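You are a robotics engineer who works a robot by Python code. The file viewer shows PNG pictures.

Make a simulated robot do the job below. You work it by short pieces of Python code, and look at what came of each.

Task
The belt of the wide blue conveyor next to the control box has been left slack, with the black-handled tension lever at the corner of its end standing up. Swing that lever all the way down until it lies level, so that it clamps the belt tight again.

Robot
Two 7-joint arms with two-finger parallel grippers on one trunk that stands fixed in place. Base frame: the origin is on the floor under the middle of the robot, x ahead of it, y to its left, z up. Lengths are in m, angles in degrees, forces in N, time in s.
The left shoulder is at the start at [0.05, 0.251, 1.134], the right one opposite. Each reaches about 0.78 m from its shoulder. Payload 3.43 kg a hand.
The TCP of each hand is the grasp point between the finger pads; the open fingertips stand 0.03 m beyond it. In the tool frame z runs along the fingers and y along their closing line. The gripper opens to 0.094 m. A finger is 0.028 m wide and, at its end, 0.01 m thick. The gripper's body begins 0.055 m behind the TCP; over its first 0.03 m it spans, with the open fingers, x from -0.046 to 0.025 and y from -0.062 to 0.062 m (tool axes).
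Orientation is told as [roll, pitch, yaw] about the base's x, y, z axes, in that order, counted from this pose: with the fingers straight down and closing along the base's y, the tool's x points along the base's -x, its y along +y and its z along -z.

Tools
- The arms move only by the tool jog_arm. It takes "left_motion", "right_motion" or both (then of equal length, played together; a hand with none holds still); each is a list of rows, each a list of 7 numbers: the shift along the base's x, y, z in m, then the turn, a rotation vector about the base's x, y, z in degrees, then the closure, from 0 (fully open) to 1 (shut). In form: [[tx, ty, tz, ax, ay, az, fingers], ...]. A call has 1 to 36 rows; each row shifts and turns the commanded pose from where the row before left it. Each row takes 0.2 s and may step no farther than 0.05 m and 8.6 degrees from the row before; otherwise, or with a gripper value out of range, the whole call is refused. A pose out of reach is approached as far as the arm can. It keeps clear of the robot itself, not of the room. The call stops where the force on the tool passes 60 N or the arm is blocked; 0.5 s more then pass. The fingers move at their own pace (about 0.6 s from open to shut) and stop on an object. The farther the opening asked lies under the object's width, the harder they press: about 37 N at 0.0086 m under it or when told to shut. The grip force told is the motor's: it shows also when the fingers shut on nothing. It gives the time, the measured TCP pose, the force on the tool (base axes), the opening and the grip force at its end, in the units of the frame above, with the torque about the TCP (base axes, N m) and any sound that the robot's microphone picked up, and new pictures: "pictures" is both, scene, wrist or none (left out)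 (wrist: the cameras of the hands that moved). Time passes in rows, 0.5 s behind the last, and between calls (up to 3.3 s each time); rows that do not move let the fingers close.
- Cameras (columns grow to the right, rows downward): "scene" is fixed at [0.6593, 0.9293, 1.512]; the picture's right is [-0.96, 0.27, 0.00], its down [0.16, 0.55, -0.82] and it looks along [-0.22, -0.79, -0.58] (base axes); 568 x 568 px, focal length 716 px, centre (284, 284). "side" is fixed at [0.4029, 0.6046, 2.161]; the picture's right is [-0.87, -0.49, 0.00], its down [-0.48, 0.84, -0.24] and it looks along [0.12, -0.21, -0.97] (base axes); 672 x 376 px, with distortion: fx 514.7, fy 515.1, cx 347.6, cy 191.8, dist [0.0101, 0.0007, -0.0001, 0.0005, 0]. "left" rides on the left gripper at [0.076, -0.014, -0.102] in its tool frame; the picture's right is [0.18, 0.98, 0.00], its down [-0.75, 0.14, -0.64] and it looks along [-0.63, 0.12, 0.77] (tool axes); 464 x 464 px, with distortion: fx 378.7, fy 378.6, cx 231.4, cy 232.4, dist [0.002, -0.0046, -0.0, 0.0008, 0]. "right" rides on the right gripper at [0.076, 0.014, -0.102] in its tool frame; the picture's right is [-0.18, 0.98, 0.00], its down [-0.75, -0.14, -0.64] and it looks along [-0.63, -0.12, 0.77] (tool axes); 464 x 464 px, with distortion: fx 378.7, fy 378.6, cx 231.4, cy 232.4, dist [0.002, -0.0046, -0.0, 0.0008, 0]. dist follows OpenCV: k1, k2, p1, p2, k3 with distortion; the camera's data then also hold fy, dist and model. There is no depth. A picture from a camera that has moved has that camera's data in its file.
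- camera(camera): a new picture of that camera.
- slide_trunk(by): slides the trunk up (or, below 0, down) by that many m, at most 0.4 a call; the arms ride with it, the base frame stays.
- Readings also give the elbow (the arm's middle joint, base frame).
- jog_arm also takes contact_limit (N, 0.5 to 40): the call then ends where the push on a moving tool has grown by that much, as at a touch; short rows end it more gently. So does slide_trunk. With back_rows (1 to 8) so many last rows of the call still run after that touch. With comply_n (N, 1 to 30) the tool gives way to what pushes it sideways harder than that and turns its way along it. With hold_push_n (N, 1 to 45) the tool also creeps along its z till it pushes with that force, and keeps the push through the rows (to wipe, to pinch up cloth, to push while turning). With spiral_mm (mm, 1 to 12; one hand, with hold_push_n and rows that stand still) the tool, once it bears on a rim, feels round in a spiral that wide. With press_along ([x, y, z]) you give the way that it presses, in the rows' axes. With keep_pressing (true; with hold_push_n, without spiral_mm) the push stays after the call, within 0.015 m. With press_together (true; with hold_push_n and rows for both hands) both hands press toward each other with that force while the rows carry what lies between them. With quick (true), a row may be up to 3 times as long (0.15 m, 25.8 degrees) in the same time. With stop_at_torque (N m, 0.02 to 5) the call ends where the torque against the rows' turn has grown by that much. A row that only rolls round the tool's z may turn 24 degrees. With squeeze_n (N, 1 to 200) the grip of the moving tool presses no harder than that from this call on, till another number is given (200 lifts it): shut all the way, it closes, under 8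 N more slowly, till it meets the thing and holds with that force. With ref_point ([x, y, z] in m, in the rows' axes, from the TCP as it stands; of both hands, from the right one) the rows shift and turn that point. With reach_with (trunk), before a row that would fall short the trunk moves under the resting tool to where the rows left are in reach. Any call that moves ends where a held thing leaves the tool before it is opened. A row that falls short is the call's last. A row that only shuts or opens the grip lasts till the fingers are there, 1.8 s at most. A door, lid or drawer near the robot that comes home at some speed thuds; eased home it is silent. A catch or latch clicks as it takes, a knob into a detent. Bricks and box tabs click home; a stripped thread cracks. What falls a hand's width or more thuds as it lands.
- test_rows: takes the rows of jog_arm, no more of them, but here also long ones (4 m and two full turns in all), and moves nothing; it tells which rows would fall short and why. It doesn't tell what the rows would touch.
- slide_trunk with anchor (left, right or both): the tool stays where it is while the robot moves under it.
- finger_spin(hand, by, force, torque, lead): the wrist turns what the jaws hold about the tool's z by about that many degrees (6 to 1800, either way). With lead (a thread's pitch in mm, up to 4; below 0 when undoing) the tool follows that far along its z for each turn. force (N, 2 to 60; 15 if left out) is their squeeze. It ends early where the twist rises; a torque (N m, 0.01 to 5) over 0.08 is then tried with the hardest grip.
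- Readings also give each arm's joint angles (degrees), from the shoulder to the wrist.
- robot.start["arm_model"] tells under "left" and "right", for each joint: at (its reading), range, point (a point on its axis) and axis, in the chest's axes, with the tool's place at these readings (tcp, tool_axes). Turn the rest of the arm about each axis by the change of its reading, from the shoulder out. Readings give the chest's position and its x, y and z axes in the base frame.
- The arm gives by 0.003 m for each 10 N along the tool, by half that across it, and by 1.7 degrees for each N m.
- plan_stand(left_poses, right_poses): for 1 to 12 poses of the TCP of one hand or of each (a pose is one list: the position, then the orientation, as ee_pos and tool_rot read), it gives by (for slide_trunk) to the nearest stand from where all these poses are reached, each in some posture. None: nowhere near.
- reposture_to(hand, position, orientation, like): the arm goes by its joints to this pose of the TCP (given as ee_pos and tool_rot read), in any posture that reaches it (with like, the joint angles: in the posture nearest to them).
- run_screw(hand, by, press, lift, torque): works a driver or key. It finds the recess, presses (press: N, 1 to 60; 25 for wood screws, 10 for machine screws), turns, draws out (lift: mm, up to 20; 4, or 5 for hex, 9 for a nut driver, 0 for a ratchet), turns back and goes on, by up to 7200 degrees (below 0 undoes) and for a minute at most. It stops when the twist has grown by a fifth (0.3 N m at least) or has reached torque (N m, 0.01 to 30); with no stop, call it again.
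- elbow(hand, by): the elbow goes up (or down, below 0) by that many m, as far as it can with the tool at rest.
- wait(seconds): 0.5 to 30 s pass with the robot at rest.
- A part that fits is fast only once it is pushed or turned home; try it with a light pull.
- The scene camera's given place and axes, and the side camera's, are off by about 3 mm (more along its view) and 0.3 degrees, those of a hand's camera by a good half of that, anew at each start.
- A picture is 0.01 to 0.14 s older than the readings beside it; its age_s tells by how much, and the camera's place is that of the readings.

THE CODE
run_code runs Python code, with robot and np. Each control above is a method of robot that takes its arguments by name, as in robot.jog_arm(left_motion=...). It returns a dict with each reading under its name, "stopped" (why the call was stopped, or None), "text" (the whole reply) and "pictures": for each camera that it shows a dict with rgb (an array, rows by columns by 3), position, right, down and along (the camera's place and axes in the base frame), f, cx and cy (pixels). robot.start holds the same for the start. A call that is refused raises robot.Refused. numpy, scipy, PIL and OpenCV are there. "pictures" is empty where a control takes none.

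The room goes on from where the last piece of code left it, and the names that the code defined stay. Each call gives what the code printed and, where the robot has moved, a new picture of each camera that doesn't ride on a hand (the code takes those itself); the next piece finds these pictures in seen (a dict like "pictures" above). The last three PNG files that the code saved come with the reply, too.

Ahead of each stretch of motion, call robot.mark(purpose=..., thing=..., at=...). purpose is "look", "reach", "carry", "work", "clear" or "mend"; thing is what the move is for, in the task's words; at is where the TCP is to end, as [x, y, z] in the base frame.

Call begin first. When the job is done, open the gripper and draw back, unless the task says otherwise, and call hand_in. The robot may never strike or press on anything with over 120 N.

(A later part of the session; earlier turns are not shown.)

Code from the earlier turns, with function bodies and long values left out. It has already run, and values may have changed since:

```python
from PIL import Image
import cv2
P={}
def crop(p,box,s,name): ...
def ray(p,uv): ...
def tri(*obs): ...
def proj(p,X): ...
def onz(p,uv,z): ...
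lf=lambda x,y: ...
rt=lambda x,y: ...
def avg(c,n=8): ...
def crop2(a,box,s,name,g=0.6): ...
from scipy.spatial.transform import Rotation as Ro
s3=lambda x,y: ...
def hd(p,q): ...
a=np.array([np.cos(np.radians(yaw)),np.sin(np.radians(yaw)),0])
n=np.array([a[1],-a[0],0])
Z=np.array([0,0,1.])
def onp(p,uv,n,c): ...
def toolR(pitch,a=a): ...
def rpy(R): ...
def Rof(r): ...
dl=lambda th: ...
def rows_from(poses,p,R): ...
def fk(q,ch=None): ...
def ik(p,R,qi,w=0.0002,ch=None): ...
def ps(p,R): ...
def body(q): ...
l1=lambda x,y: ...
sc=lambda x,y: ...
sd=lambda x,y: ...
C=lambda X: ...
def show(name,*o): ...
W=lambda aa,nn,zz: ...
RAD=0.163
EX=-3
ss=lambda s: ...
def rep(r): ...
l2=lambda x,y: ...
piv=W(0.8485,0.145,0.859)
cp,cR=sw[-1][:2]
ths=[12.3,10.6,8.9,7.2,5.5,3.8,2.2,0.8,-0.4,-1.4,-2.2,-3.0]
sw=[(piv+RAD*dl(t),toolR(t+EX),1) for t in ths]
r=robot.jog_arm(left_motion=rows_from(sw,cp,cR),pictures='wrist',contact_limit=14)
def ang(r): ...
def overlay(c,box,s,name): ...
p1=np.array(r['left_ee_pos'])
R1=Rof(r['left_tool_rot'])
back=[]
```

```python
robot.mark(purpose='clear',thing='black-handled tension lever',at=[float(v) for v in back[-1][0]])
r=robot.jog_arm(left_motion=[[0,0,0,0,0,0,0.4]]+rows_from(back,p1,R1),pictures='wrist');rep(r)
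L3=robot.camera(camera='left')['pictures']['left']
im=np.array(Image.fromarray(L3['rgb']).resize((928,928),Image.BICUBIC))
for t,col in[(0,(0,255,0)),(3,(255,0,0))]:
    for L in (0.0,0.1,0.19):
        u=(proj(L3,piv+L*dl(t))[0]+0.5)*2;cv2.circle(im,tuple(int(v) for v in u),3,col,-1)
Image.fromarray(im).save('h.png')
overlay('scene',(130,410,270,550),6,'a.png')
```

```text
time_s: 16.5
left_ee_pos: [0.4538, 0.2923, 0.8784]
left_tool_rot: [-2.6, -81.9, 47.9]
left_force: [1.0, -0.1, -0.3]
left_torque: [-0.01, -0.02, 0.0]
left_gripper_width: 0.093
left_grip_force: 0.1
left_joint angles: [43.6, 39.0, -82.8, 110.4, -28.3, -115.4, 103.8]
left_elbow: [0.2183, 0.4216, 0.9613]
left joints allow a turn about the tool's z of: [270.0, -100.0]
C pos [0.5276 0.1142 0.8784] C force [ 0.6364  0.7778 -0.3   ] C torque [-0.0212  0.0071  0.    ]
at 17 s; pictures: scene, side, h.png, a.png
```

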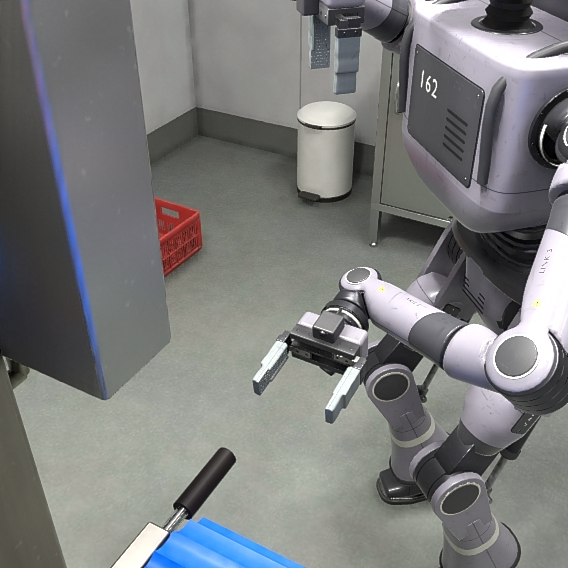

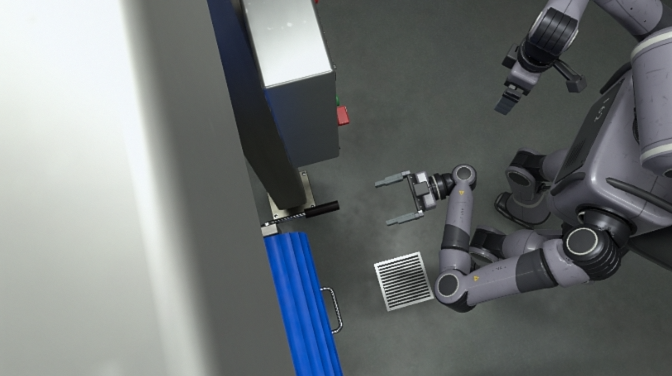

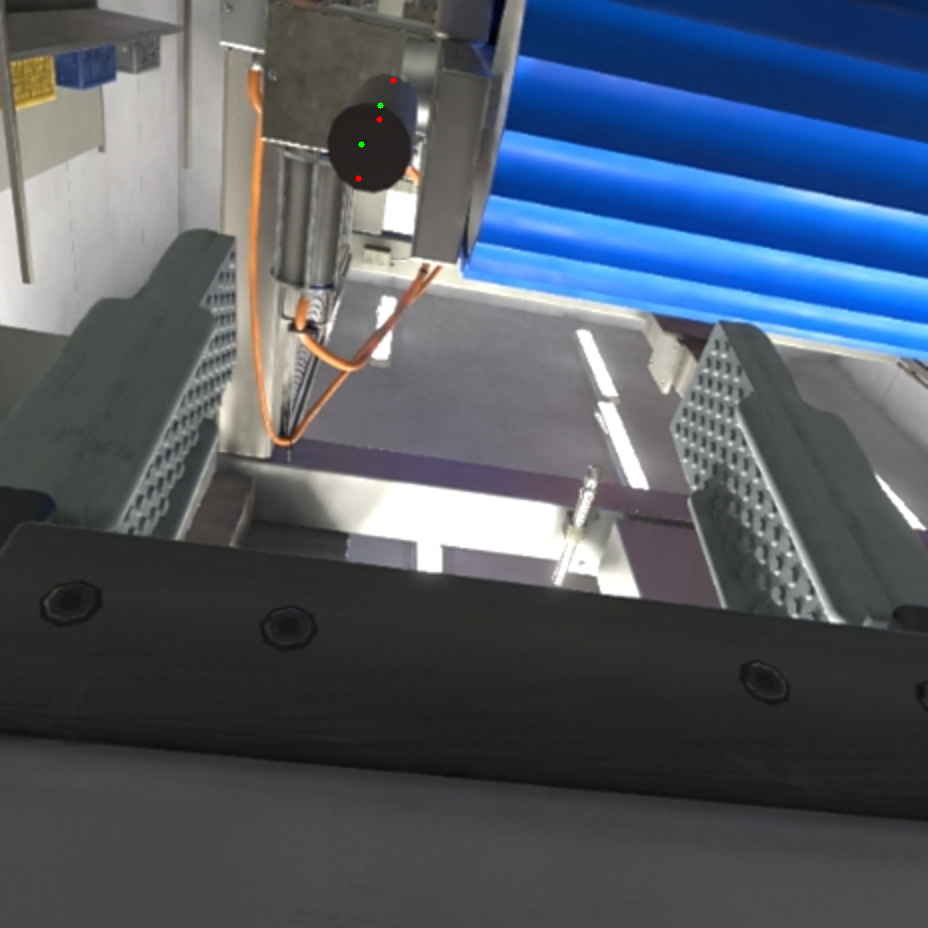

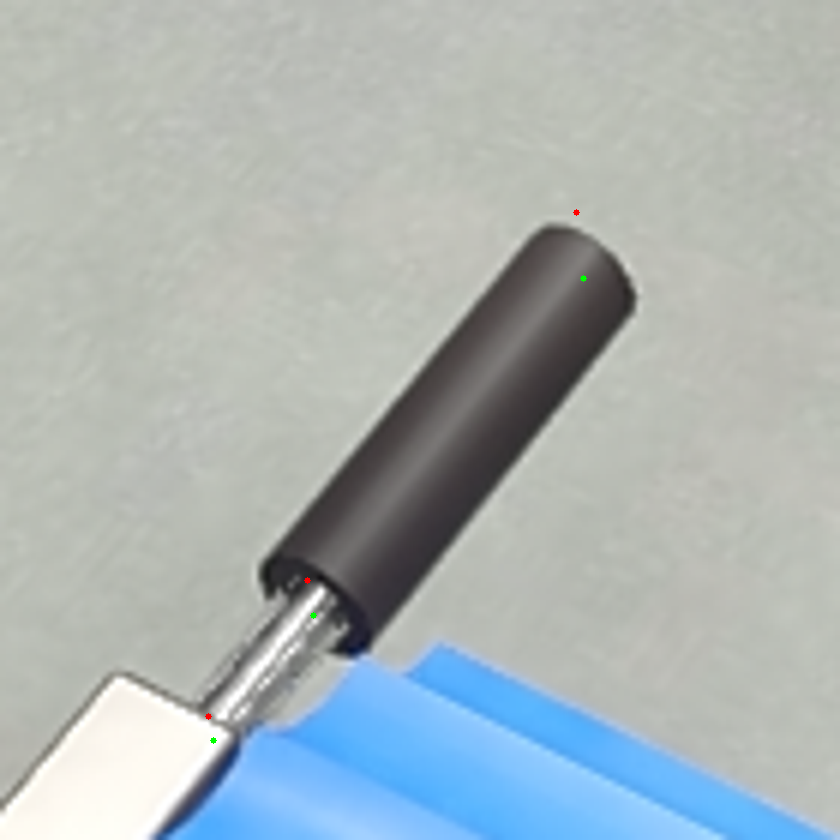

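Request:
hand_in()

```text
Handed in.
```

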